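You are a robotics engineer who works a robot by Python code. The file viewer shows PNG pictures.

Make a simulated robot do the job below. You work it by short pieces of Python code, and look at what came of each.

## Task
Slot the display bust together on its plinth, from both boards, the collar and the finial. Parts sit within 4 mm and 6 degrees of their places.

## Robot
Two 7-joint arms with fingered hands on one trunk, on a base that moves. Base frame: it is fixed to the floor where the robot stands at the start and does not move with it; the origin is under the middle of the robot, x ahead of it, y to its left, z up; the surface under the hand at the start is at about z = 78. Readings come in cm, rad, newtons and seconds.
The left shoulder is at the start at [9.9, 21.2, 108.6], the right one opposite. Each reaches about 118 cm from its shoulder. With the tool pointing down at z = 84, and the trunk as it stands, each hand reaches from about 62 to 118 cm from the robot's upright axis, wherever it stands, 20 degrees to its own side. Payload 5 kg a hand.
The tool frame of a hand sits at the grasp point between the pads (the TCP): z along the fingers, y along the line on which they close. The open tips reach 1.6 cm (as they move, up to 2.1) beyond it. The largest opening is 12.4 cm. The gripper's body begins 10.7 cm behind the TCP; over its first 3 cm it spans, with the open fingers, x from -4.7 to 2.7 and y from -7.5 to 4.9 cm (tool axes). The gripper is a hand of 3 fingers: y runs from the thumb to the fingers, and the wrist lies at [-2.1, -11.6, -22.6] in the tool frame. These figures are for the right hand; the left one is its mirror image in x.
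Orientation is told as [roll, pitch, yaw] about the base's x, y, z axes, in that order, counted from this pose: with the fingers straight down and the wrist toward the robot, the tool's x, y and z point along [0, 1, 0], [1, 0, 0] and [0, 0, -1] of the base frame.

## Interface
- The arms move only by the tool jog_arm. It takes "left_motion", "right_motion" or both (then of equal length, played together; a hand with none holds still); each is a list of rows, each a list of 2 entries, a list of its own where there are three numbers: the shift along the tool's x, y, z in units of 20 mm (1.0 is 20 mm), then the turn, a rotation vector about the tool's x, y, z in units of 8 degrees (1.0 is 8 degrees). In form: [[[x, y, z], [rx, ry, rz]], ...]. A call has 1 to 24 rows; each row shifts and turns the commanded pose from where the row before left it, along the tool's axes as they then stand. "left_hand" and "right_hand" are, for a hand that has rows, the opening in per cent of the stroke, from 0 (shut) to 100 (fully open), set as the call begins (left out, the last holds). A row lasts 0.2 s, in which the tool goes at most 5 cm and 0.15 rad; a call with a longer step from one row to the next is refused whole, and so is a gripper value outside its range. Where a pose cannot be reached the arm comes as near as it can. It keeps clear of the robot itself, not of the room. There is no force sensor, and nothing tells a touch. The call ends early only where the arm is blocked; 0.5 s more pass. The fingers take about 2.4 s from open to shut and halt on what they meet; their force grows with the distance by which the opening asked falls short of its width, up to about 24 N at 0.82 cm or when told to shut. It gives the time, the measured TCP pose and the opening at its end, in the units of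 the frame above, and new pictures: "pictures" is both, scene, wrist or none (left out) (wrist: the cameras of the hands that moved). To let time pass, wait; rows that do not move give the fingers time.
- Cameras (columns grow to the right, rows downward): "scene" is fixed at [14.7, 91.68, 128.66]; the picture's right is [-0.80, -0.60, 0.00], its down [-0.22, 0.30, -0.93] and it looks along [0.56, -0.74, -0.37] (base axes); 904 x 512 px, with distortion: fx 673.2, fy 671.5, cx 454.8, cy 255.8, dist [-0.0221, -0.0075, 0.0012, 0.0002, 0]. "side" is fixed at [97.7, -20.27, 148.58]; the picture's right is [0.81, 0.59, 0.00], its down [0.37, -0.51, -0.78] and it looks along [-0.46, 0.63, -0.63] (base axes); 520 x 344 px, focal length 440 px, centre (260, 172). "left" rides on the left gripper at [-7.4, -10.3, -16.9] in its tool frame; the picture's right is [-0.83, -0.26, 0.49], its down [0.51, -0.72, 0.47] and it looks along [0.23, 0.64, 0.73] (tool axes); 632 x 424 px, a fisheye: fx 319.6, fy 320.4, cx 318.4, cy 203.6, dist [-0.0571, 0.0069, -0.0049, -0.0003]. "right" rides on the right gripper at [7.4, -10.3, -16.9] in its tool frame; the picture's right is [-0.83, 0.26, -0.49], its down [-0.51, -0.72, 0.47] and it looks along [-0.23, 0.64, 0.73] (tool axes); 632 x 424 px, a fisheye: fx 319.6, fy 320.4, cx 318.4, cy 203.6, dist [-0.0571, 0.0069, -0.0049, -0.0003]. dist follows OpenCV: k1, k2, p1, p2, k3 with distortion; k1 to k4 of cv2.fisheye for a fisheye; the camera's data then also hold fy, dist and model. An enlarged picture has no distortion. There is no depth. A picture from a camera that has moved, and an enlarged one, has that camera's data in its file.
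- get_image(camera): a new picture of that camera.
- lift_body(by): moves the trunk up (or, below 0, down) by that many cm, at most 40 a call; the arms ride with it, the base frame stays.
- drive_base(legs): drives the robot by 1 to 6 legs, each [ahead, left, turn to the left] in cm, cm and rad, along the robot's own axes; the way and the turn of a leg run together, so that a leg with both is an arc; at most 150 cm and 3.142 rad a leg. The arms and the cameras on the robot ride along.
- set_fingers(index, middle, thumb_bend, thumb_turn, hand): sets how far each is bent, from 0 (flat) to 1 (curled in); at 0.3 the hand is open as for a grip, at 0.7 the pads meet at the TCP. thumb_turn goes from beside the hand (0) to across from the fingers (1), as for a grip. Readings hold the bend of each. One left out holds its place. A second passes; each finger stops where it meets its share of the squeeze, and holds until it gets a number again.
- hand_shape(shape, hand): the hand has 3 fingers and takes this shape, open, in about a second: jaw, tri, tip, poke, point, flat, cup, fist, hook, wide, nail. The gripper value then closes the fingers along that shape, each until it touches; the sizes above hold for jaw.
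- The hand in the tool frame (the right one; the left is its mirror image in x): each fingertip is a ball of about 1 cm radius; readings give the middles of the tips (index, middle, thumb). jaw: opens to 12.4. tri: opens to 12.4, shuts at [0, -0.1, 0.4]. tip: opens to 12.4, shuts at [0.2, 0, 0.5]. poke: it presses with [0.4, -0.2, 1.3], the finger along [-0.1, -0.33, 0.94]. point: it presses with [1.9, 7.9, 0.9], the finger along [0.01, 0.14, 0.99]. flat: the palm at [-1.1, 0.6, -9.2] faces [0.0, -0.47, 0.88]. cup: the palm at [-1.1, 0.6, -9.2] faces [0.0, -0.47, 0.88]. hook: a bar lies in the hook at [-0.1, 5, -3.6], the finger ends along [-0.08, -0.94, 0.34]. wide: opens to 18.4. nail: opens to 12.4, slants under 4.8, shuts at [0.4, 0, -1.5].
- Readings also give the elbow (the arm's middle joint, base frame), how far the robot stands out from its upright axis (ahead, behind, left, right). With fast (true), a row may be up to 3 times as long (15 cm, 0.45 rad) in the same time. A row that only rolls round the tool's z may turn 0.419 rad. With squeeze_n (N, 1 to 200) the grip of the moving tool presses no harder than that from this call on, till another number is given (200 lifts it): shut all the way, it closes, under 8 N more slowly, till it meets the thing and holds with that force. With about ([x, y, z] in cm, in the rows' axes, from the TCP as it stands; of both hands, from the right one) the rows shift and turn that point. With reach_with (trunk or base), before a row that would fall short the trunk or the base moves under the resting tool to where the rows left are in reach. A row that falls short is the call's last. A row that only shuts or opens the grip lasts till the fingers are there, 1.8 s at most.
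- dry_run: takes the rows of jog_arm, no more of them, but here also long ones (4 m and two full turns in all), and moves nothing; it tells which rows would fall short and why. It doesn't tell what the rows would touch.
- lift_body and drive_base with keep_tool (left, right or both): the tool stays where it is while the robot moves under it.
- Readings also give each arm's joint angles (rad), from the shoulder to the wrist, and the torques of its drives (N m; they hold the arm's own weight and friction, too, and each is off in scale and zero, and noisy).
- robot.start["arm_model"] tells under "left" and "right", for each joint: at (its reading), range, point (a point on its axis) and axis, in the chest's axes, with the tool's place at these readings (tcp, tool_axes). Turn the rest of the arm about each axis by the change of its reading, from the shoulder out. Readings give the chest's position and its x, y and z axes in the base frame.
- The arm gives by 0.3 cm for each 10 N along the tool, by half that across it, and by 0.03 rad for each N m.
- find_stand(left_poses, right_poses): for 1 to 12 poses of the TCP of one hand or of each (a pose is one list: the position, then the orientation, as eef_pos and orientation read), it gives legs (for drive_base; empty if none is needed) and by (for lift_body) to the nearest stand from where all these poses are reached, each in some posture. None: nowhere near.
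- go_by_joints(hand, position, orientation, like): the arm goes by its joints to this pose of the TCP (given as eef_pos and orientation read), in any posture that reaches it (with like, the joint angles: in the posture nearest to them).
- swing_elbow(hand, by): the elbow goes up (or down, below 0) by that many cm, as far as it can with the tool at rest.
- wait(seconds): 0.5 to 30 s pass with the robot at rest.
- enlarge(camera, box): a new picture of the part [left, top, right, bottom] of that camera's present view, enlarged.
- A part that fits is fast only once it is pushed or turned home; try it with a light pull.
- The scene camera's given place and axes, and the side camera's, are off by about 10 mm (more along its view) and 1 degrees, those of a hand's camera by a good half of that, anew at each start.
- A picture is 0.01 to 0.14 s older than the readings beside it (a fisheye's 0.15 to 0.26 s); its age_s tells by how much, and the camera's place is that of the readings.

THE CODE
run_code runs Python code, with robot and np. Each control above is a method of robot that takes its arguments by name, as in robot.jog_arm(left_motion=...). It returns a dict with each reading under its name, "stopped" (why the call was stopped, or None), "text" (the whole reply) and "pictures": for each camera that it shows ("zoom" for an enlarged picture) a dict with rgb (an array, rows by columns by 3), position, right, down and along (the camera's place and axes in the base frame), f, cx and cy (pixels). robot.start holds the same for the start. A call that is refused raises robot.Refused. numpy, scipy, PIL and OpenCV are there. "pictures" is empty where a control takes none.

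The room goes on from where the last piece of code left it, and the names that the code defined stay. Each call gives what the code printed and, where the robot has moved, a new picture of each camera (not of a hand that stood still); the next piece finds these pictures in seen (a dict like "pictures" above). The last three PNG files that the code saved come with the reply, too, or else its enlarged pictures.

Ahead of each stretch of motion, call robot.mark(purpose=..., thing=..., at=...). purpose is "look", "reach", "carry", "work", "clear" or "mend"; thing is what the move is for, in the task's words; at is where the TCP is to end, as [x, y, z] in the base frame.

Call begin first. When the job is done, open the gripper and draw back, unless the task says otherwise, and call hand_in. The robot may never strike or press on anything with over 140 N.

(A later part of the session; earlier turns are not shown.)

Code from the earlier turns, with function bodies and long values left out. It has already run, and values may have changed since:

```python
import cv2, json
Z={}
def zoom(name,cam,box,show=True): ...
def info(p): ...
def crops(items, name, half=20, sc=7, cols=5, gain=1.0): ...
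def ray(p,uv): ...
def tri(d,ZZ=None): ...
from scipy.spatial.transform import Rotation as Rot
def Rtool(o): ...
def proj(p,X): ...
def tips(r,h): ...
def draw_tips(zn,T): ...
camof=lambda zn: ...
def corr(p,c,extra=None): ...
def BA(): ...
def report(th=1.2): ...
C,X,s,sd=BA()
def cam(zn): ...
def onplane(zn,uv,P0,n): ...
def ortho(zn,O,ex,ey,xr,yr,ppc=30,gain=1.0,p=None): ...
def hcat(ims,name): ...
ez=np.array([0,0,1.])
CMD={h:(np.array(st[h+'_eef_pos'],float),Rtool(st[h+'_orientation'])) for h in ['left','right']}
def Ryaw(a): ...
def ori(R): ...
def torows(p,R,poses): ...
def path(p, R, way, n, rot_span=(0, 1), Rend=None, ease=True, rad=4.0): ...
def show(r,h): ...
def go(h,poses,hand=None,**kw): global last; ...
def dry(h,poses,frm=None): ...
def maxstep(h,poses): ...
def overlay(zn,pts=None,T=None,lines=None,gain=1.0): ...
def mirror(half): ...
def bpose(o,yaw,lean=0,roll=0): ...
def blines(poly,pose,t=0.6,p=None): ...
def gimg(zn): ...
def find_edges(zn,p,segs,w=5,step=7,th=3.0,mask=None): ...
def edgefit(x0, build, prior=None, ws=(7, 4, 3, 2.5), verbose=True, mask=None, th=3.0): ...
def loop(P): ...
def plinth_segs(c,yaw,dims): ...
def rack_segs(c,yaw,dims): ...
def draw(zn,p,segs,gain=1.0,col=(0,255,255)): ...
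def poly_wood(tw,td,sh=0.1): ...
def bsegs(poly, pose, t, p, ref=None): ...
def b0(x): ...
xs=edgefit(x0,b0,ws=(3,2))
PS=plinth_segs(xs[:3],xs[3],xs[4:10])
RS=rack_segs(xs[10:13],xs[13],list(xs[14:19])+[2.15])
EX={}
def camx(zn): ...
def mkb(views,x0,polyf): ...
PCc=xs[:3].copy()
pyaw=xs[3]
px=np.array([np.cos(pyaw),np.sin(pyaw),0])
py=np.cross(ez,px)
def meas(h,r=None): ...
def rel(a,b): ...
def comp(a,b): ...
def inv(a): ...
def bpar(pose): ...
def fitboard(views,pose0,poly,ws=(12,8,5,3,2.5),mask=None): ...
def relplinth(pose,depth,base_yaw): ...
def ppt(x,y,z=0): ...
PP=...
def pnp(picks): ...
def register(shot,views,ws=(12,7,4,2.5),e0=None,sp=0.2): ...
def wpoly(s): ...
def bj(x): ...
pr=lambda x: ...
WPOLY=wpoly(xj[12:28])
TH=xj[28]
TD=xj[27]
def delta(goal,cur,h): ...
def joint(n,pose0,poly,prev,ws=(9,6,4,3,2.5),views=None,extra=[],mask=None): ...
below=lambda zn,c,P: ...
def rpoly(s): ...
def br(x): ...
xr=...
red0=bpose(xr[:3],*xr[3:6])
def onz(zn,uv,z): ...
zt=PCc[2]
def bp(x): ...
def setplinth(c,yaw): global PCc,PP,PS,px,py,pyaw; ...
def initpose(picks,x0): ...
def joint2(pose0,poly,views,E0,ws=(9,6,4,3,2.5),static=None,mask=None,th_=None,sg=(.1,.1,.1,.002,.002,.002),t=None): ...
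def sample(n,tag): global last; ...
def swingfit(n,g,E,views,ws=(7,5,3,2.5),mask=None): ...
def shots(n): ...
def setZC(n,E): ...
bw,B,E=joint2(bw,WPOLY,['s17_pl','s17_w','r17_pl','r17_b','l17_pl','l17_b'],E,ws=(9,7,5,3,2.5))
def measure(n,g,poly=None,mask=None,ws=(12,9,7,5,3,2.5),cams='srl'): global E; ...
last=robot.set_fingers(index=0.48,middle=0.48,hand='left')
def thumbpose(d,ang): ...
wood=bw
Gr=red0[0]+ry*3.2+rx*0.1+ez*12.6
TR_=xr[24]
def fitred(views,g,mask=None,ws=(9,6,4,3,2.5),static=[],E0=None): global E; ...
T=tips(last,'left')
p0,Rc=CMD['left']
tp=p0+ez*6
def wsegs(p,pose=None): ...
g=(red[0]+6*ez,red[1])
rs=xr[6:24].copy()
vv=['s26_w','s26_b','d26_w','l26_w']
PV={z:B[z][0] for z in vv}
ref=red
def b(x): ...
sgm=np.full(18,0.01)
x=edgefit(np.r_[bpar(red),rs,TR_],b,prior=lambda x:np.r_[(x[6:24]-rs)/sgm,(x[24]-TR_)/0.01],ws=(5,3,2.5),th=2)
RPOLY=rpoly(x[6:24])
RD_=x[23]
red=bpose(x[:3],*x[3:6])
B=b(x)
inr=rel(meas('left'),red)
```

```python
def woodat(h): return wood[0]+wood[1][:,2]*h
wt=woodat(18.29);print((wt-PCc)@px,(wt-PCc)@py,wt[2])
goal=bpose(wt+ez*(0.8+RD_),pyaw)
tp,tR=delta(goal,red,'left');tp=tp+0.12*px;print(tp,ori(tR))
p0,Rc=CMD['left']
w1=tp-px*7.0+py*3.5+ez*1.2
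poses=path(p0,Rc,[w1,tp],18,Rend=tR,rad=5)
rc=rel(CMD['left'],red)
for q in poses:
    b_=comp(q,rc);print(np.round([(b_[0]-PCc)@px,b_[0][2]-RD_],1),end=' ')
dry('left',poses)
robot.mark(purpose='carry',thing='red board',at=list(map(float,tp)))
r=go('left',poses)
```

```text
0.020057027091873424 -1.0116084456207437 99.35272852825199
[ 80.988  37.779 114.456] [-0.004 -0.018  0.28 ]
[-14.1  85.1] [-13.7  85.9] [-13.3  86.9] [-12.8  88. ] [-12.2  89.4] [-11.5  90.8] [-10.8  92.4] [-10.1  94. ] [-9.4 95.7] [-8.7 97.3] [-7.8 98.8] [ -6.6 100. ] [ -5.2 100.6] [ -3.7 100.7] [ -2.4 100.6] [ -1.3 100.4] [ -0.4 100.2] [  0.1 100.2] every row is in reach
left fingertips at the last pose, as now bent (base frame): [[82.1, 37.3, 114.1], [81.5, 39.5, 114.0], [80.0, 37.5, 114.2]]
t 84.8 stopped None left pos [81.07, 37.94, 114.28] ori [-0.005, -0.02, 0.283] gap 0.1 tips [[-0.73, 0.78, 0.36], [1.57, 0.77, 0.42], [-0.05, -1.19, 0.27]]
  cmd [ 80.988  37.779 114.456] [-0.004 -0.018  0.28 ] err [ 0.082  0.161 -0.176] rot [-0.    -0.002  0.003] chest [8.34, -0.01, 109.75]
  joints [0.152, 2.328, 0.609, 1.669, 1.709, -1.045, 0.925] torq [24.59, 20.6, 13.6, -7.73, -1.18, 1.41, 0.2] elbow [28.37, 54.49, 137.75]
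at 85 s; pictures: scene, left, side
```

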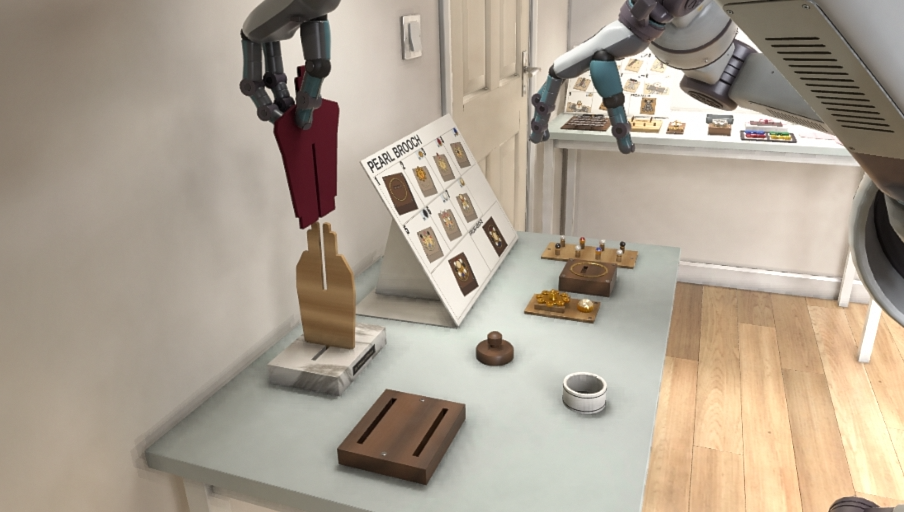

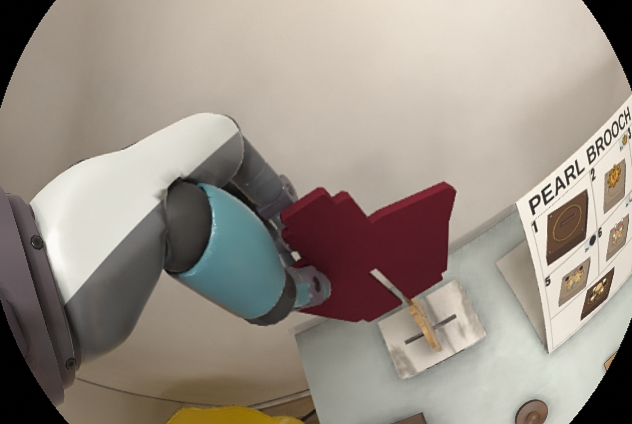

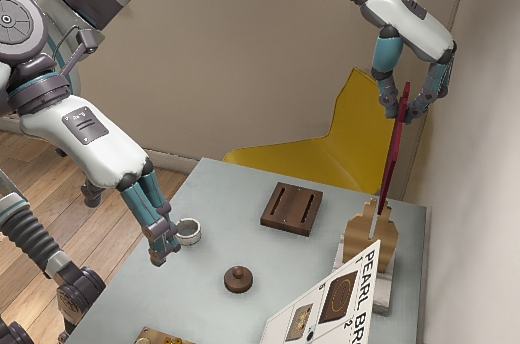

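```python
def shotsR(n,g):
    # boxes from the predicted pose
    def box(camname,pts,m=8):
        p=robot.get_image(camera=camname)['pictures'][camname] if camname in('left','right') else robot.start['pictures'][camname]
        p=corr(p,C[camname]);d=np.array(pts)-p['position'];v=np.stack([d@p['right'],d@p['down']],1)/(d@p['along'])[:,None]
        if p.get('model')=='fisheye':
            r_=np.linalg.norm(v,axis=1);t=np.arctan(r_);k=p['dist'];v=v*(t*(1+k[0]*t**2+k[1]*t**4+k[2]*t**6+k[3]*t**8)/r_)[:,None]
        uv=v*p['f']+[p['cx'],p['cy']];H,W=p['rgb'].shape[:2]
        return [int(max(uv[:,0].min()-m,0)),int(max(uv[:,1].min()-m,0)),int(min(uv[:,0].max()+m,W)),int(min(uv[:,1].max()+m,H))]
    P=lambda L:[g[0]+g[1]@np.array([0,u,h]) for u,h in L]
    whole=P([(7.9,11.6),(-7.9,11.6),(0,18.3),(4.5,-1.8),(-4.5,-1.8)]);foot=P([(5.2,0),(-5.2,0),(4.5,-2.5),(-4.5,-2.5),(0,2)])
    wd=[woodat(18.3),PP['PA'],PP['PB'],PP['PC'],PP['PD']]
    for k,c in zip('sdrl',['scene','side','right','left']):
        for nm,pts in [('red',whole),('ft',foot),('wd',wd)]:
            bx=box(c,pts)
            if bx[2]-bx[0]>10 and bx[3]-bx[1]>10: zoom(f'{k}{n}_{nm}',c,bx,False)
    return [z for z in Z if z[1:].startswith(f'{n}_')]
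E['d']=np.zeros(6)
def fit2(views,gr,gw,ws=(10,7,5,3,2.5),extra=None):
    global E
    e0=np.r_[E['l'],E['r'],E['d']]
    def b(x):
        pr=bpose(x[:3],*x[3:6]);pw=bpose(x[6:9],*x[9:12]);EE={'l':x[12:18],'r':x[18:24],'d':x[24:30],'s':EX['s4']};out={}
        for z in views:
            p=corr(Z[z],C[camof(z)],EE[z[0]]);out[z]=(p,bsegs(RPOLY,pr,TR_,cam(z),gr)+bsegs(WPOLY,pw,TH,cam(z),gw)+PS)
        return out
    sg=np.array([.15,.15,.15,.002,.002,.002]*2+[.05,.05,.05,.001,.001,.001]);w0=bpar(gw)
    x=edgefit(np.r_[bpar(gr),w0,e0],b,prior=lambda x:np.r_[(x[12:]-e0)/sg,(x[6:12]-w0)/np.array([.03,.03,.02,.005,.02,.002])],ws=ws,mask=below,th=2.5)
    E={'l':x[12:18],'r':x[18:24],'d':x[24:30]}
    pr=bpose(x[:3],*x[3:6]);pw=bpose(x[6:9],*x[9:12])
    print('red ',end='');relplinth(pr,RD_,pyaw);print('wood ',end='');relplinth(pw,TD,pyaw-np.pi/2)
    return pr,pw,b(x)
g=comp(meas('left'),inr);g=(g[0]-0.15*px,g[1])
V=shotsR(27,g);print(V)
red,wood,B=fit2(V,g,wood)
wt=woodat(18.29);print('wood top',(wt-PCc)@px,(wt-PCc)@py,wt[2]-PCc[2])
hcat([draw(z,*B[z],gain=1.2) for z in ['l27_ft','r27_ft']],'a');hcat([draw(z,*B[z],gain=1.2) for z in ['s27_ft','d27_ft']],'b');hcat([draw(z,*B[z],gain=1.2) for z in ['s27_red','d27_red']],'c')
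```

```text
['s27_red', 's27_ft', 's27_wd', 'd27_red', 'd27_ft', 'd27_wd', 'r27_red', 'r27_ft', 'r27_wd', 'l27_red', 'l27_ft', 'l27_wd']
{'s27_red': (179, 0.22, 0.97), 's27_ft': (193, 0.17, 0.87), 's27_wd': (313, 0.26, 0.99), 'd27_red': (127, 0.27, 0.91), 'd27_ft': (185, 0.14, 0.97), 'd27_wd': (187, 0.32, 0.94), 'r27_red': (328, 0.21, 0.98), 'r27_ft': (287, 0.21, 0.98), 'r27_wd': (398, 0.14, 0.98), 'l27_red': (433, 0.14, 0.93), 'l27_ft': (469, 0.31, 0.87), 'l27_wd': (415, 0.25, 0.89)}
red bottom px,py,z [ 0.223 -0.863 18.866] lean deg toward px,py [-0.095 -0.255] yaw err deg 1.4923858807836476
wood bottom px,py,z [-0.014  0.045 -1.745] lean deg toward px,py [ 0.117 -3.038] yaw err deg -0.08903776723794478
wood top 0.02705492765459438 -1.0174161742987597 18.272841604097323
at 85 s; pictures: a.png, b.png, c.png
```

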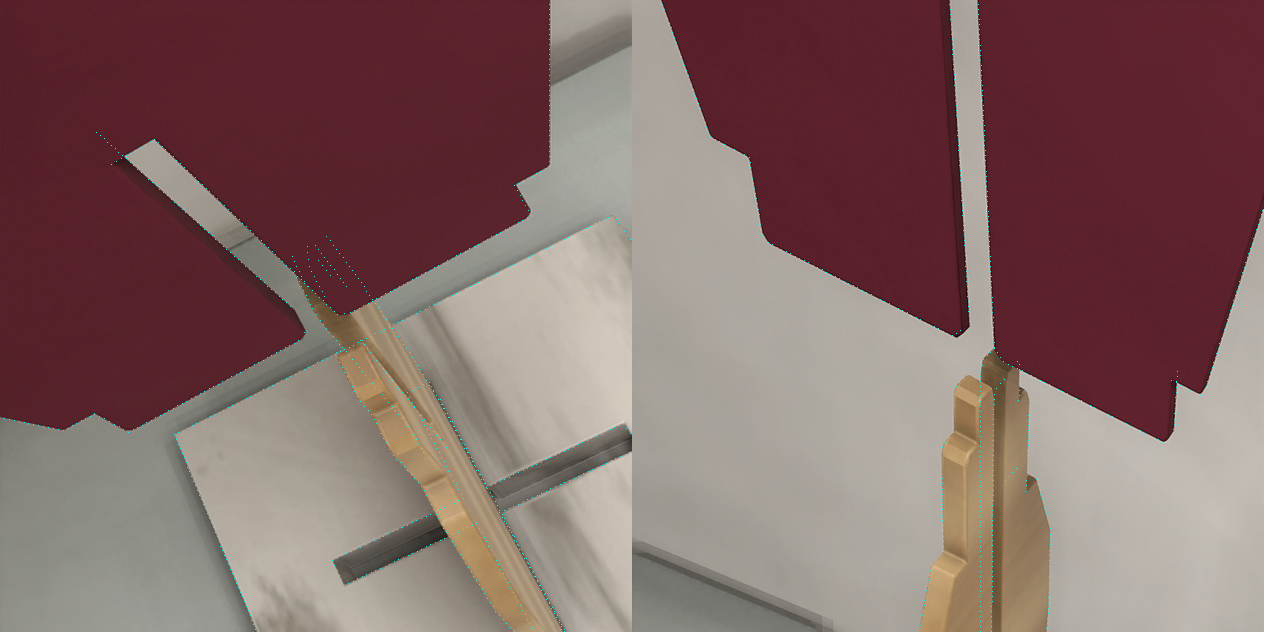

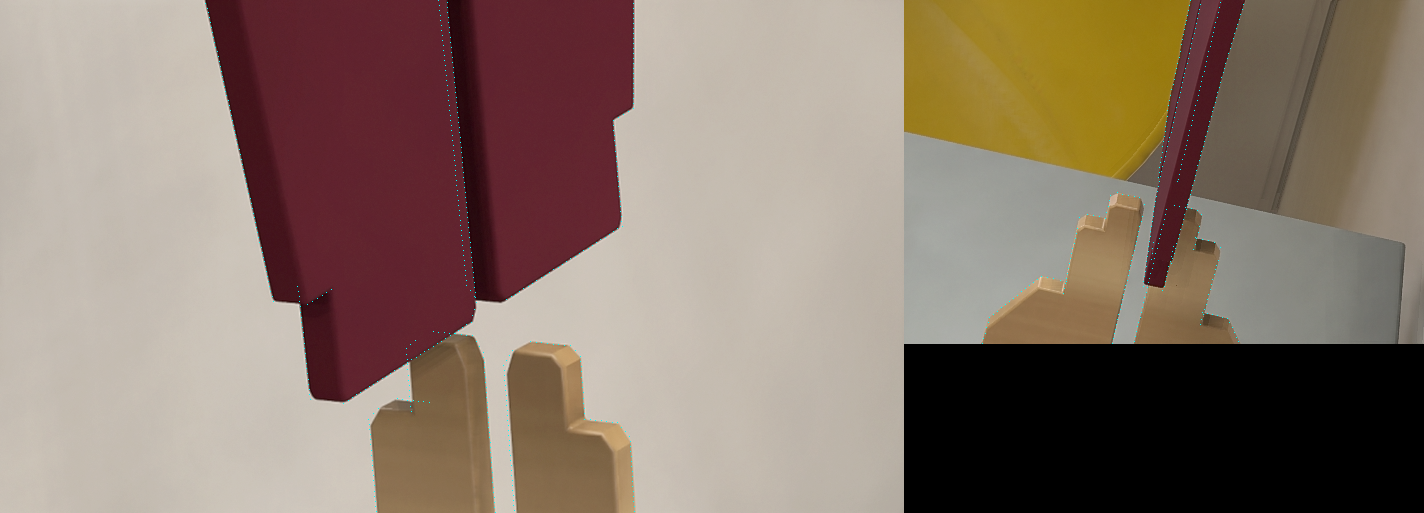

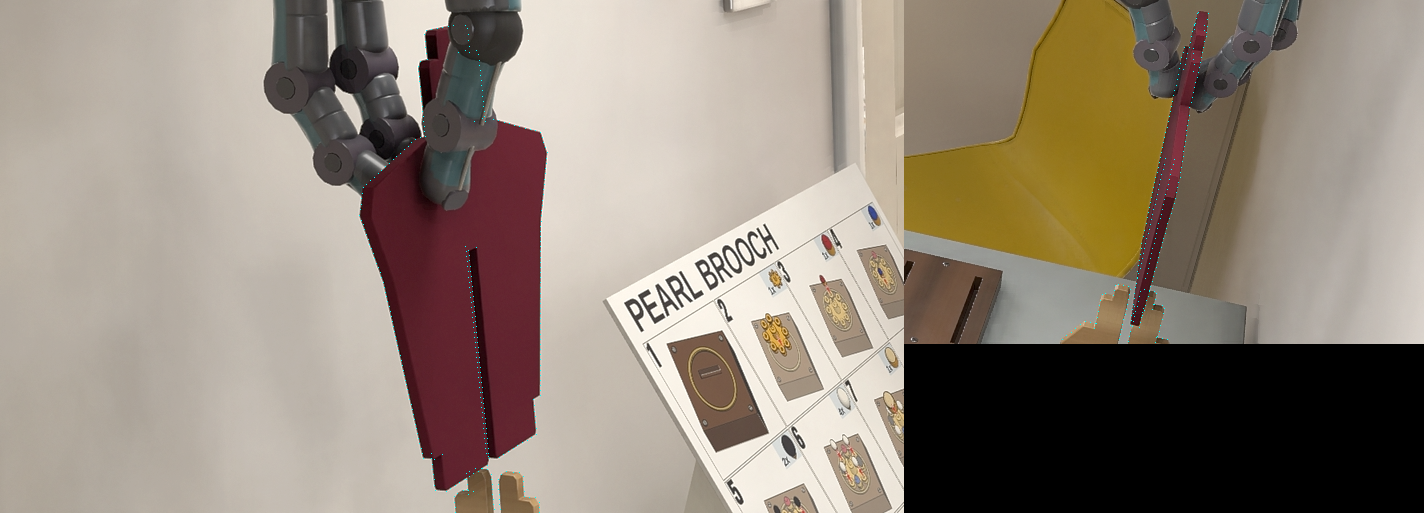

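```python
def redgoal(hb,y,x=0.01): return bpose(PCc+px*x+py*y+ez*(hb+RD_),pyaw)
A=delta(redgoal(18.6,-1.02,0.02),red,'left');Bp=delta(redgoal(9.4,-0.52),red,'left')
p0,Rc=CMD['left']
poses=path(p0,Rc,[A[0]],2,Rend=A[1])
for t in [0.03,0.08,0.16,0.27,0.4,0.54,0.68,0.8,0.9,0.96,1.0]:
    q=A[0]+(Bp[0]-A[0])*t;poses.append((q,A[1]))
robot.mark(purpose='carry',thing='red board',at=list(map(float,Bp[0])))
r=go('left',poses)
g=redgoal(9.4,-0.52)
V=shotsR(28,g)
red,wood,B=fit2(V,g,wood)
for h in (8.42,18.29): wt=woodat(h);print('wood at',h,(wt-PCc)@px,(wt-PCc)@py)
hcat([draw(z,*B[z],gain=1.2) for z in ['l28_ft','r28_ft']],'a');hcat([draw(z,*B[z],gain=1.2) for z in ['s28_red','d28_red']],'c')
```

```text
t 87.7 stopped None left pos [80.86, 38.2, 104.95] ori [-0.006, -0.015, 0.256] gap 0.06 tips [[-0.9, 0.91, 0.48], [1.64, 0.78, 0.46], [-0.05, -1.19, 0.27]]
  cmd [ 80.763  38.129 104.976] [-0.009 -0.016  0.254] err [ 0.097  0.071 -0.026] rot [0.002 0.002 0.002] chest [8.35, -0.01, 109.74]
  joints [0.087, 2.279, 0.55, 1.768, 1.581, -0.93, 1.016] torq [25.11, 20.82, 14.64, -6.55, -1.05, 1.24, 0.2] elbow [29.14, 56.38, 134.81]
{'s28_red': (232, 0.26, 0.85), 's28_ft': (211, 0.58, 0.85), 's28_wd': (356, 0.22, 0.95), 'd28_red': (178, 0.32, 0.85), 'd28_ft': (245, 0.45, 0.81), 'd28_wd': (214, 0.34, 0.85), 'r28_red': (406, 0.22, 0.97), 'r28_ft': (409, 0.29, 0.98), 'r28_wd': (400, 0.19, 0.95), 'l28_red': (433, 0.2, 0.91), 'l28_ft': (432, 0.44, 0.78), 'l28_wd': (364, 0.32, 0.87)}
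red bottom px,py,z [-0.026 -0.368  9.731] lean deg toward px,py [ 0.32  -0.383] yaw err deg 0.2674566927612526
wood bottom px,py,z [-0.022  0.055 -1.753] lean deg toward px,py [ 0.115 -3.001] yaw err deg -0.13773308595116648
wood at 8.42 -0.0013750824536572547 -0.47775194902536633
wood at 18.29 0.018508068588707884 -0.9947342463142982
at 88 s; pictures: scene, left, side, a.png, c.png
```

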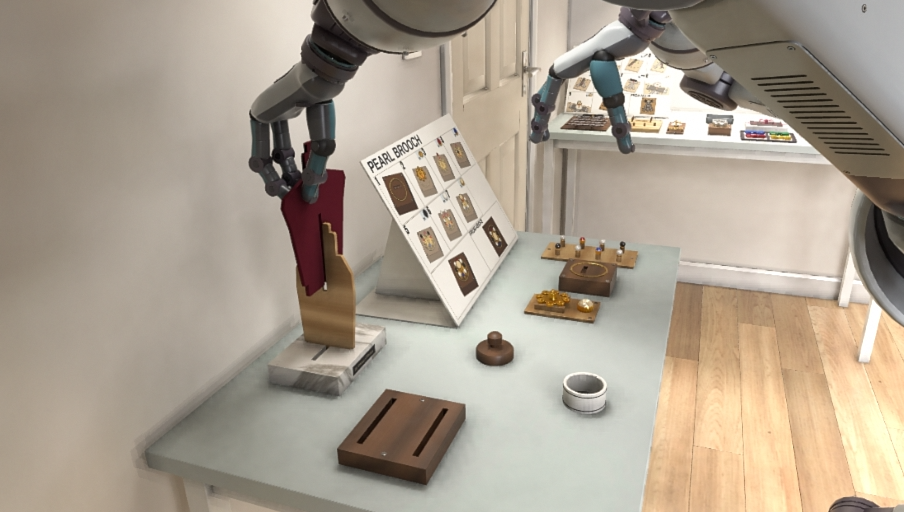

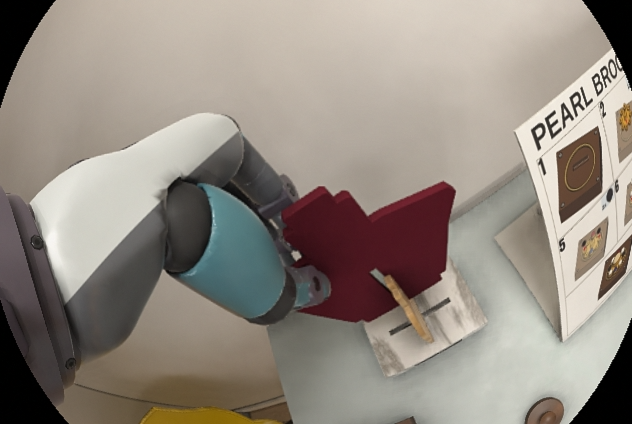

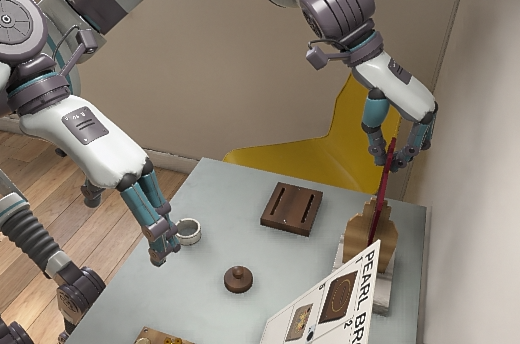

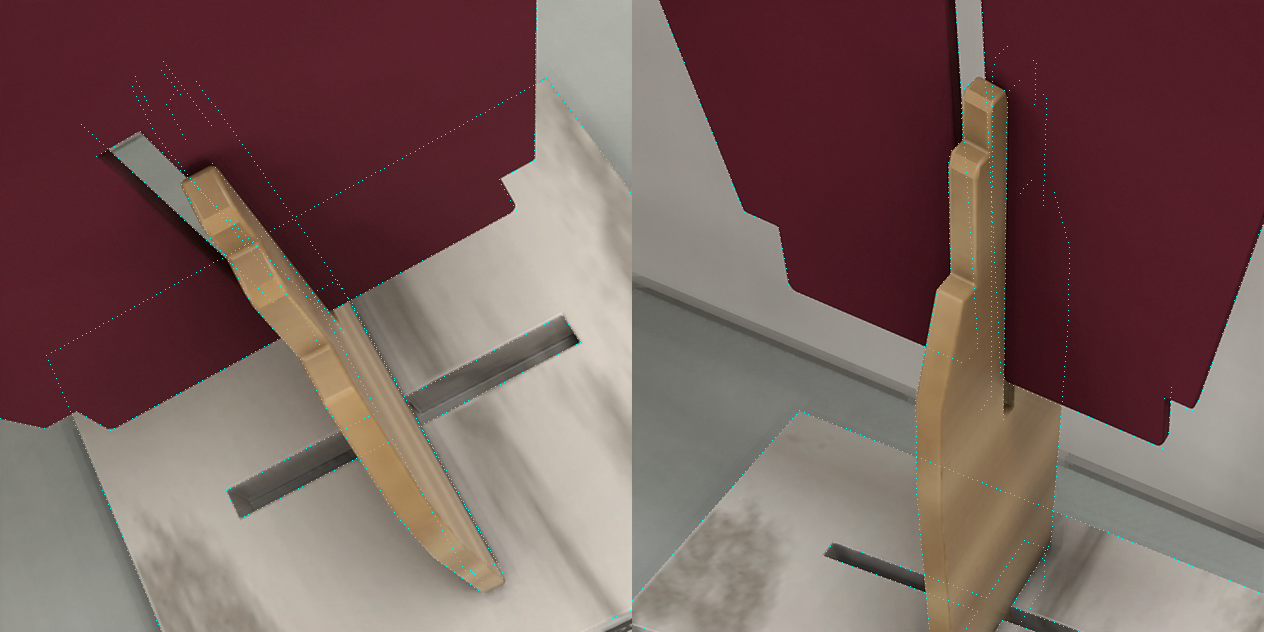

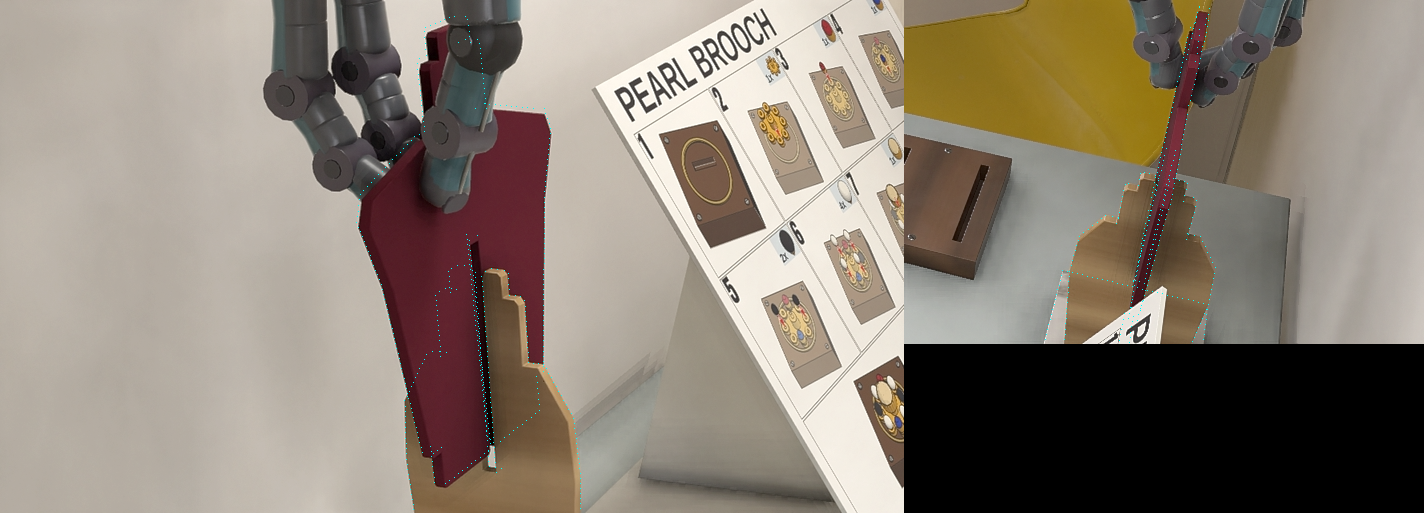

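```python
red,wood,B=fit2(V,(red[0]-0.2*ez-0.03*py,red[1]),wood,ws=(6,4,3,2.5))
x=bpar(red)
way=[(9.2,-0.48),(8.7,-0.48),(8.2,-0.47),(7.7,-0.42),(7.1,-0.3),(6.4,-0.15),(5.6,-0.04),(4.6,0),(3.5,0),(2.5,0),(1.6,0),(1.0,0),(0.65,0)]
poses=[delta(redgoal(h,y),red,'left') for h,y in way]
print(poses[0][0]-CMD['left'][0])
robot.mark(purpose='carry',thing='red board',at=list(map(float,poses[-1][0])))
r=go('left',poses)
g=redgoal(0.65,0);gw=bpose(PCc,pyaw-np.pi/2)
wood=gw
V=shotsR(29,g);V=[z for z in V if z!='d29_ft']
red,wood,B=fit2(V,g,gw)
hcat([draw(z,*B[z],gain=1.2) for z in ['l29_ft','r29_ft']],'a');hcat([draw(z,*B[z],gain=1.2) for z in ['s29_red','d29_red']],'c');hcat([draw(z,*B[z],gain=1.2) for z in ['s29_ft']],'b')
```

```text
{'s28_red': (232, 0.26, 0.84), 's28_ft': (210, 0.56, 0.9), 's28_wd': (355, 0.22, 0.95), 'd28_red': (179, 0.29, 0.85), 'd28_ft': (245, 0.42, 0.82), 'd28_wd': (217, 0.29, 0.84), 'r28_red': (406, 0.23, 0.97), 'r28_ft': (411, 0.29, 0.97), 'r28_wd': (399, 0.2, 0.95), 'l28_red': (434, 0.19, 0.91), 'l28_ft': (434, 0.45, 0.78), 'l28_wd': (364, 0.3, 0.87)}
red bottom px,py,z [-0.03  -0.363  9.735] lean deg toward px,py [ 0.306 -0.348] yaw err deg 0.26082007185886136
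wood bottom px,py,z [-0.022  0.056 -1.753] lean deg toward px,py [ 0.095 -2.973] yaw err deg -0.14704956240529785
[-0.011 -0.038 -0.551]
t 90.8 stopped None left pos [80.67, 38.54, 96.0] ori [-0.015, -0.018, 0.248] gap 0.23 tips [[-0.78, 0.8, 0.43], [1.54, 0.79, 0.52], [-0.05, -1.19, 0.27]]
  cmd [80.606 38.548 95.874] [-0.015 -0.022  0.249] err [ 0.064 -0.008  0.126] rot [-0.001  0.004 -0.001] chest [8.34, -0.02, 109.75]
  joints [-0.002, 2.251, 0.497, 1.831, 1.415, -0.819, 1.15] torq [25.55, 20.07, 14.1, -5.21, -1.01, 0.91, 0.16] elbow [30.94, 57.09, 131.96]
{'s29_red': (345, 0.31, 0.85), 's29_ft': (274, 0.36, 0.86), 's29_wd': (361, 0.31, 0.85), 'd29_red': (232, 0.41, 0.85), 'd29_wd': (221, 0.34, 0.87), 'r29_red': (375, 0.13, 0.95), 'r29_ft': (368, 0.33, 0.89), 'r29_wd': (366, 0.16, 0.95), 'l29_red': (426, 0.27, 0.88), 'l29_ft': (319, 0.33, 0.86), 'l29_wd': (332, 0.31, 0.84)}
red bottom px,py,z [-0.201 -0.004  0.571] lean deg toward px,py [ 0.722 -0.22 ] yaw err deg 0.058165917931520456
wood bottom px,py,z [-0.051 -0.054 -1.752] lean deg toward px,py [0.108 0.042] yaw err deg -0.0471224448304349
at 91 s; pictures: scene, left, side, a.png, c.png, b.png
```

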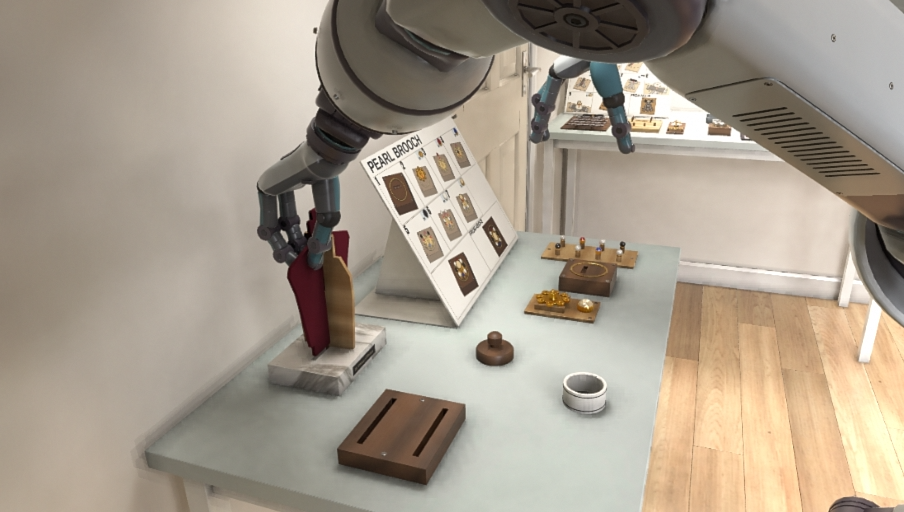

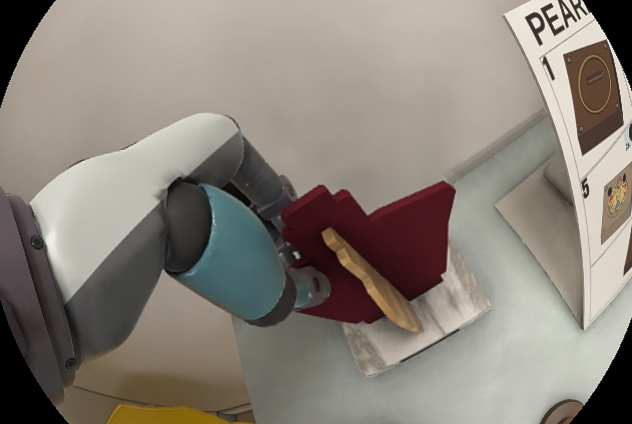

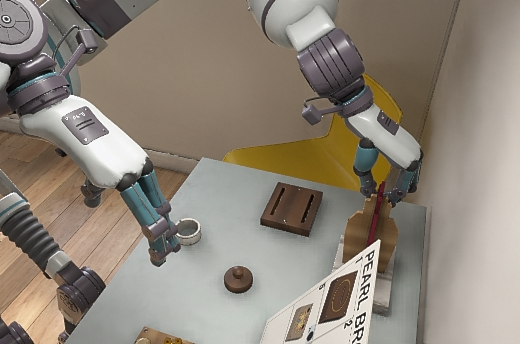

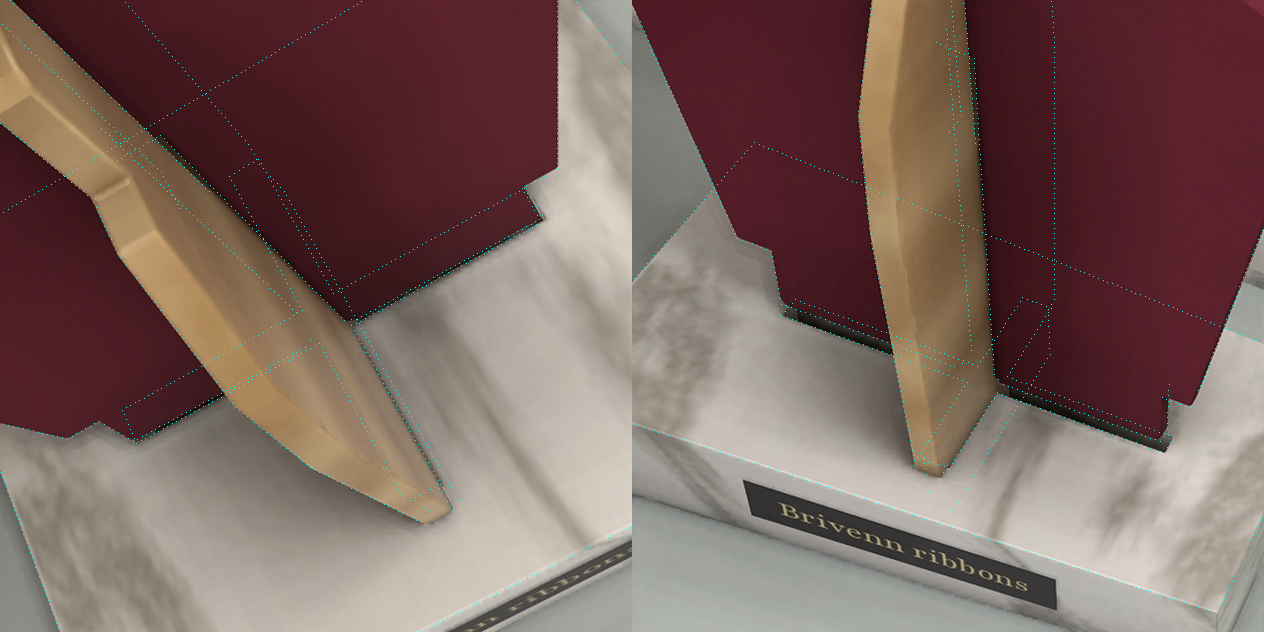

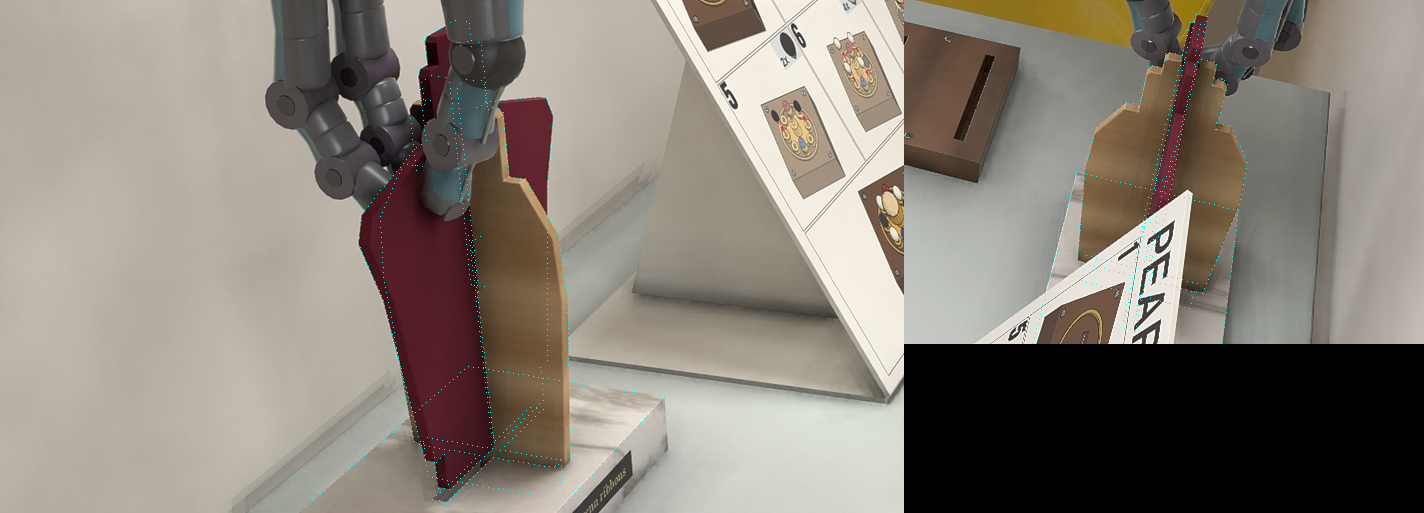

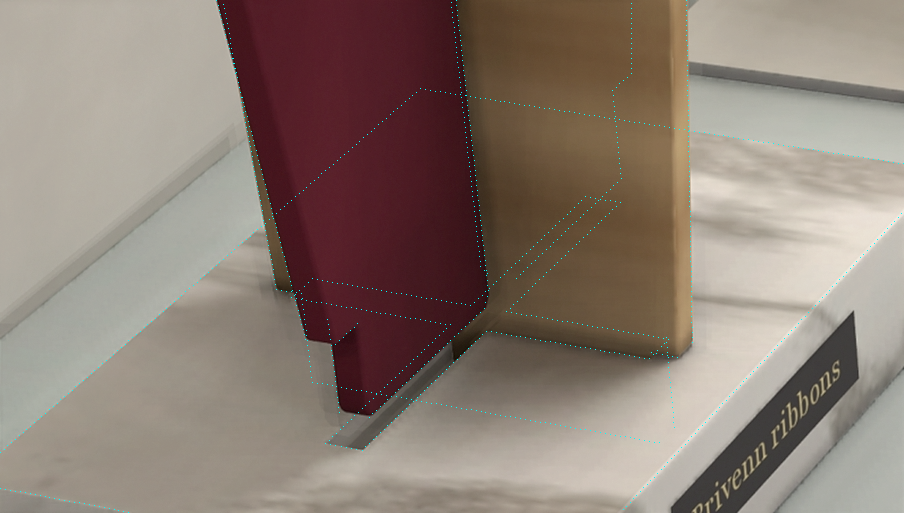

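```python
g=redgoal(0.25,0,0.01)
tp,tR=delta(g,red,'left');print(tp-CMD['left'][0])
robot.mark(purpose='carry',thing='red board',at=list(map(float,tp)))
r=go('left',path(*CMD['left'],[tp],4,Rend=tR))
V=shotsR(30,g);V=[z for z in V if z!='d30_ft']
red,wood,B=fit2(V,g,wood)
hcat([draw(z,*B[z],gain=1.2) for z in ['l30_ft','r30_ft']],'a');hcat([draw(z,*B[z],gain=1.2) for z in ['s30_ft']],'b')
```

```text
[ 0.016  0.066 -0.328]
t 91.7 stopped None left pos [80.6, 38.59, 95.74] ori [-0.019, -0.028, 0.25] gap 0.23 tips [[-0.78, 0.8, 0.43], [1.54, 0.79, 0.52], [-0.05, -1.19, 0.27]]
  cmd [80.622 38.615 95.546] [-0.018 -0.035  0.249] err [-0.022 -0.025  0.194] rot [-0.003  0.006  0.001] chest [8.34, -0.01, 109.74]
  joints [-0.003, 2.246, 0.492, 1.841, 1.389, -0.808, 1.175] torq [25.86, 19.81, 14.15, -5.65, -1.1, 0.9, 0.1] elbow [30.8, 57.74, 131.83]
{'s30_red': (337, 0.29, 0.75), 's30_ft': (253, 0.46, 0.75), 's30_wd': (354, 0.34, 0.79), 'd30_red': (243, 0.41, 0.84), 'd30_wd': (221, 0.36, 0.86), 'r30_red': (373, 0.21, 0.91), 'r30_ft': (329, 0.31, 0.87), 'r30_wd': (372, 0.18, 0.9), 'l30_red': (429, 0.27, 0.87), 'l30_ft': (327, 0.4, 0.87), 'l30_wd': (337, 0.23, 0.92)}
red bottom px,py,z [-0.172 -0.017  0.299] lean deg toward px,py [ 0.585 -0.197] yaw err deg 0.0692761771220514
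wood bottom px,py,z [-0.042 -0.056 -1.758] lean deg toward px,py [ 0.08  -0.025] yaw err deg -0.04060749694979224
at 92 s; pictures: scene, left, side, a.png, b.png
```

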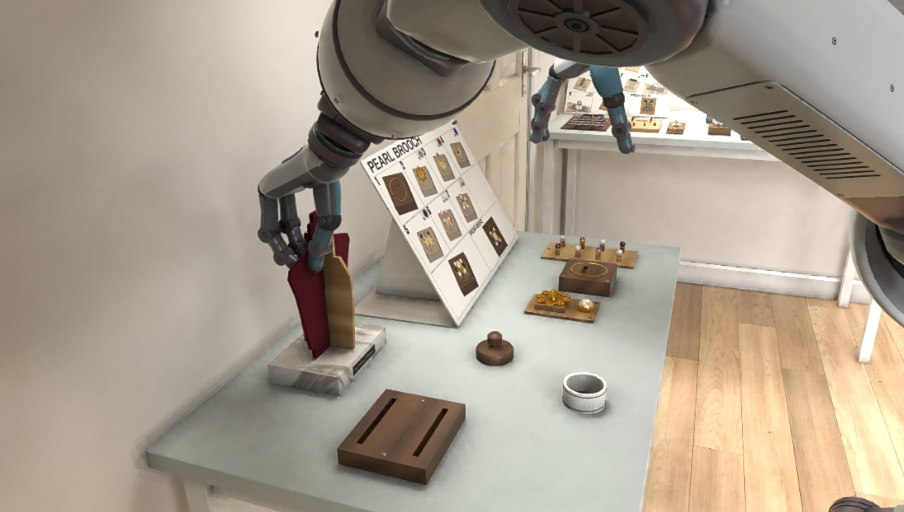

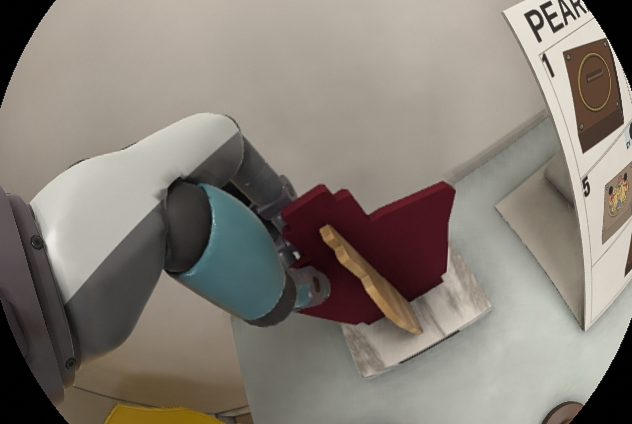

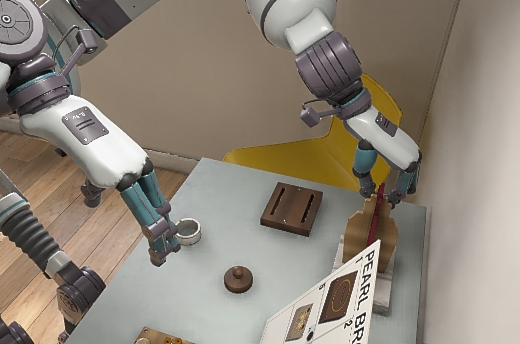

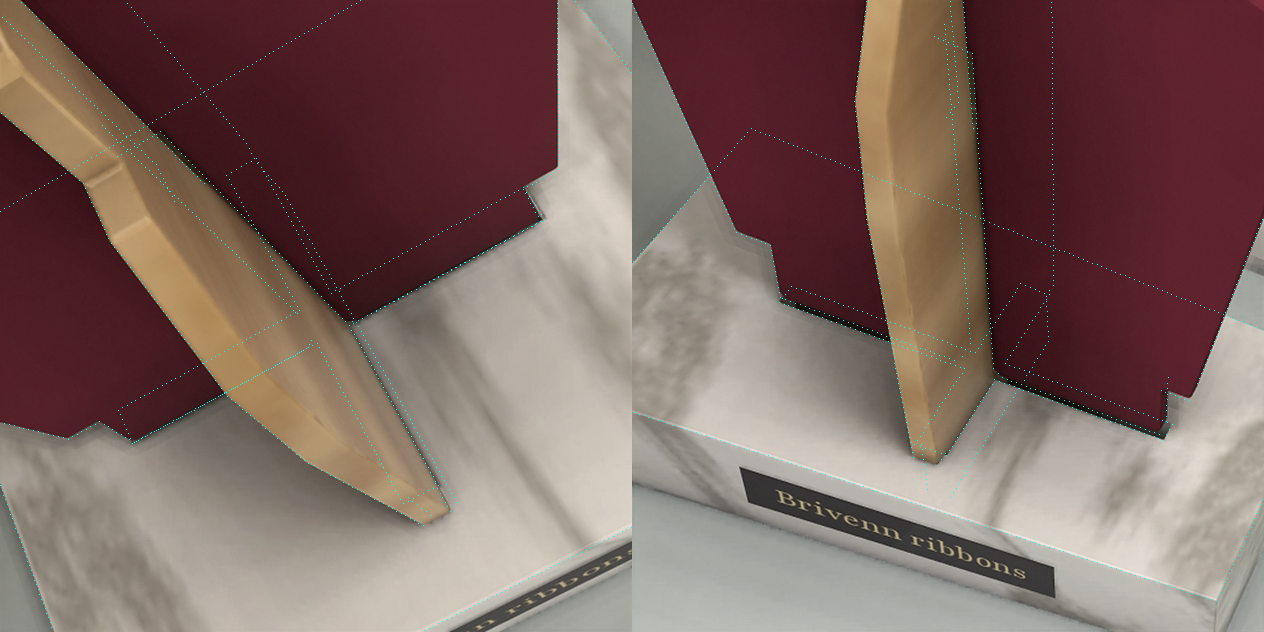

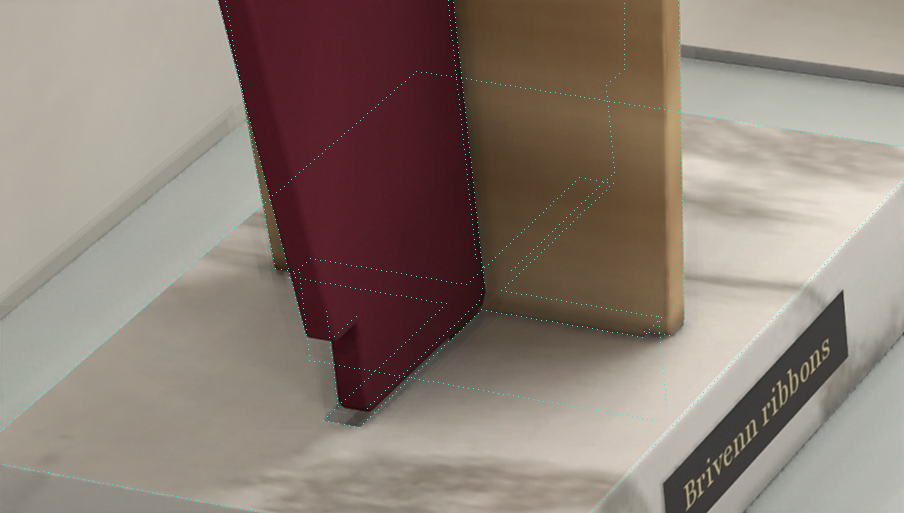

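```python
from matplotlib.path import Path as MPath
```

```text
Traceback (most recent call last):
  File "code62", line 2, in <module>
    from matplotlib.path import Path as MPath
ModuleNotFoundError: No module named 'matplotlib'
at 92 s; pictures: none, as the robot has not moved
```

```python
def hidden(cpos,P,boards):
    for pose,poly in boards:
        o,R=pose;c=R.T@(cpos-o);q=R.T@(P-o)
        cnt=np.array(poly,np.float32)
        own=abs(q[0])<0.3 and abs(cv2.pointPolygonTest(cnt,(float(q[1]),float(q[2])),True))<0.03
        for n_ in (-0.28,0.28):
            if abs(c[0]-q[0])<1e-6: continue
            t=(n_-q[0])/(c[0]-q[0])
            if 1e-4<t<1:
                h=q+t*(c-q);dd=cv2.pointPolygonTest(cnt,(float(h[1]),float(h[2])),True)
                if dd>(0.02 if own else -0.12): return True
    return False
def fit3(views,gr,gw,ws=(6,4,3,2.5),rack=[]):
    global E
    e0=np.r_[E['l'],E['r'],E['d']];cp={z:cam(z)['position'] for z in views+rack}
    def mask(zn,c,P): return (P[2]<PCc[2]-0.03 and zn not in rack) or hidden(cp[zn],P,[(gr,RPOLY),(gw,WPOLY)])
    def b(x):
        pr=bpose(x[:3],*x[3:6]);pw=bpose(x[6:9],*x[9:12]);EE={'l':x[12:18],'r':x[18:24],'d':x[24:30],'s':EX['s4']};out={}
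        S=plinth_segs(np.r_[x[30:32],zt],x[32],xs[4:10])
        for z in views:
            p=corr(Z[z],C[camof(z)],EE[z[0]]);out[z]=(p,bsegs(RPOLY,pr,TR_,cam(z),gr)+bsegs(WPOLY,pw,TH,cam(z),gw)+(S if z[0]!='d' else []))
        for z in rack: out[z]=(corr(Z[z],C[camof(z)],EE[z[0]]),RS)
        return out
    sg=np.array([.15,.15,.15,.002,.002,.002]*2+[.05,.05,.05,.001,.001,.001]);w0=bpar(gw)
    x=edgefit(np.r_[bpar(gr),w0,e0,PCc[:2],pyaw],b,prior=lambda x:np.r_[(x[12:30]-e0)/sg,(x[6:12]-w0)/np.array([.1,.1,.02,.005,.02,.002])],ws=ws,mask=mask,th=2.5)
    E={'l':x[12:18],'r':x[18:24],'d':x[24:30]}
    print('plinth change',(np.r_[x[30:32],zt]-PCc)@px,(np.r_[x[30:32],zt]-PCc)@py,np.degrees(x[32]-pyaw));setplinth(x[30:32],x[32])
    pr=bpose(x[:3],*x[3:6]);pw=bpose(x[6:9],*x[9:12])
    print('red ',end='');relplinth(pr,RD_,pyaw);print('wood ',end='');relplinth(pw,TD,pyaw-np.pi/2)
    return pr,pw,b(x)
zoom('r30_rk','right',[15,135,70,222],False);zoom('s30_pl','scene',[262,315,392,400],False)
red,wood,B=fit3(V+['s30_pl'],red,wood,rack=['r30_rk'])
hcat([draw(z,*B[z],gain=1.2) for z in ['s30_pl','s30_ft']],'b')
```

```text
{'s30_red': (201, 0.23, 0.92), 's30_ft': (263, 0.31, 0.87), 's30_wd': (232, 0.25, 0.91), 'd30_red': (124, 0.32, 0.9), 'd30_wd': (99, 0.35, 0.89), 'r30_red': (240, 0.25, 0.99), 'r30_ft': (305, 0.34, 0.8), 'r30_wd': (250, 0.2, 0.98), 'l30_red': (238, 0.32, 0.9), 'l30_ft': (261, 0.36, 0.92), 'l30_wd': (256, 0.27, 0.91), 's30_pl': (252, 0.31, 0.98), 'r30_rk': (133, 0.25, 1.0)}
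plinth change -0.026228544385227832 0.009936644370635375 0.026185764096366602
red bottom px,py,z [-0.159 -0.023  0.186] lean deg toward px,py [ 0.748 -0.333] yaw err deg 0.09564281181993944
wood bottom px,py,z [-0.017 -0.053 -1.772] lean deg toward px,py [ 0.096 -0.209] yaw err deg -0.021831749329891494
at 92 s; pictures: b.png
```

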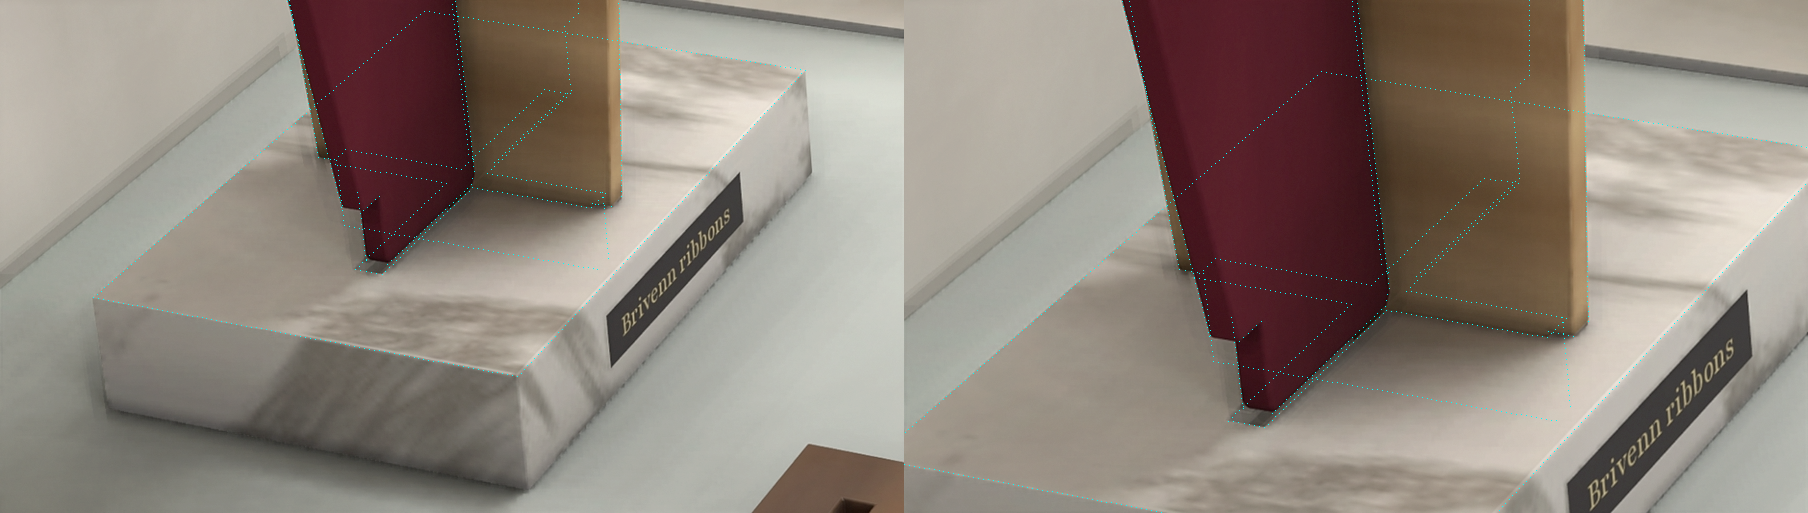

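```python
p0,Rc=CMD['left']
Rn=Rot.from_rotvec(py*np.radians(-0.8)).as_matrix()@Rc
tp=p0+0.07*px+0.02*py
robot.mark(purpose='carry',thing='red board',at=list(map(float,tp)))
r=go('left',path(p0,Rc,[tp],3,Rend=Rn))
g=redgoal(0.2,0,-0.05)
V=shotsR(31,g);V=[z for z in V if z!='d31_ft']
zoom('r31_rk','right',[15,135,70,222],False);zoom('s31_pl','scene',[262,315,392,400],False)
red,wood,B=fit3(V+['s31_pl'],g,wood,rack=['r31_rk'],ws=(9,6,4,3,2.5))
hcat([draw(z,*B[z],gain=1.2) for z in ['l31_ft','s31_ft']],'b')
```

```text
t 92.7 stopped None left pos [80.7, 38.68, 95.54] ori [-0.02, -0.047, 0.25] gap 0.23 tips [[-0.78, 0.8, 0.43], [1.54, 0.79, 0.52], [-0.05, -1.19, 0.27]]
  cmd [80.682 38.655 95.546] [-0.017 -0.049  0.249] err [ 0.018  0.025 -0.006] rot [-0.003  0.001  0.001] chest [8.34, -0.02, 109.75]
  joints [0.002, 2.241, 0.487, 1.854, 1.354, -0.803, 1.199] torq [25.25, 21.02, 14.71, -5.95, -1.07, 0.76, 0.16] elbow [30.94, 57.35, 131.44]
{'s31_red': (176, 0.14, 0.99), 's31_ft': (221, 0.27, 0.91), 's31_wd': (208, 0.19, 0.99), 'd31_red': (77, 0.24, 0.94), 'd31_wd': (64, 0.22, 0.95), 'r31_red': (92, 0.24, 0.97), 'r31_ft': (139, 0.23, 0.94), 'r31_wd': (115, 0.21, 0.97), 'l31_red': (137, 0.23, 0.99), 'l31_ft': (153, 0.16, 0.95), 'l31_wd': (171, 0.26, 0.94), 's31_pl': (226, 0.31, 0.97), 'r31_rk': (133, 0.31, 1.0)}
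plinth change 0.00428733055452624 0.0057435191910419296 0.040357812702278645
red bottom px,py,z [0.049 0.018 0.156] lean deg toward px,py [-0.091 -0.103] yaw err deg -0.2300404655227836
wood bottom px,py,z [-0.026 -0.019 -1.773] lean deg toward px,py [ 0.171 -0.143] yaw err deg -0.12429118317197393
at 93 s; pictures: scene, side, b.png
```

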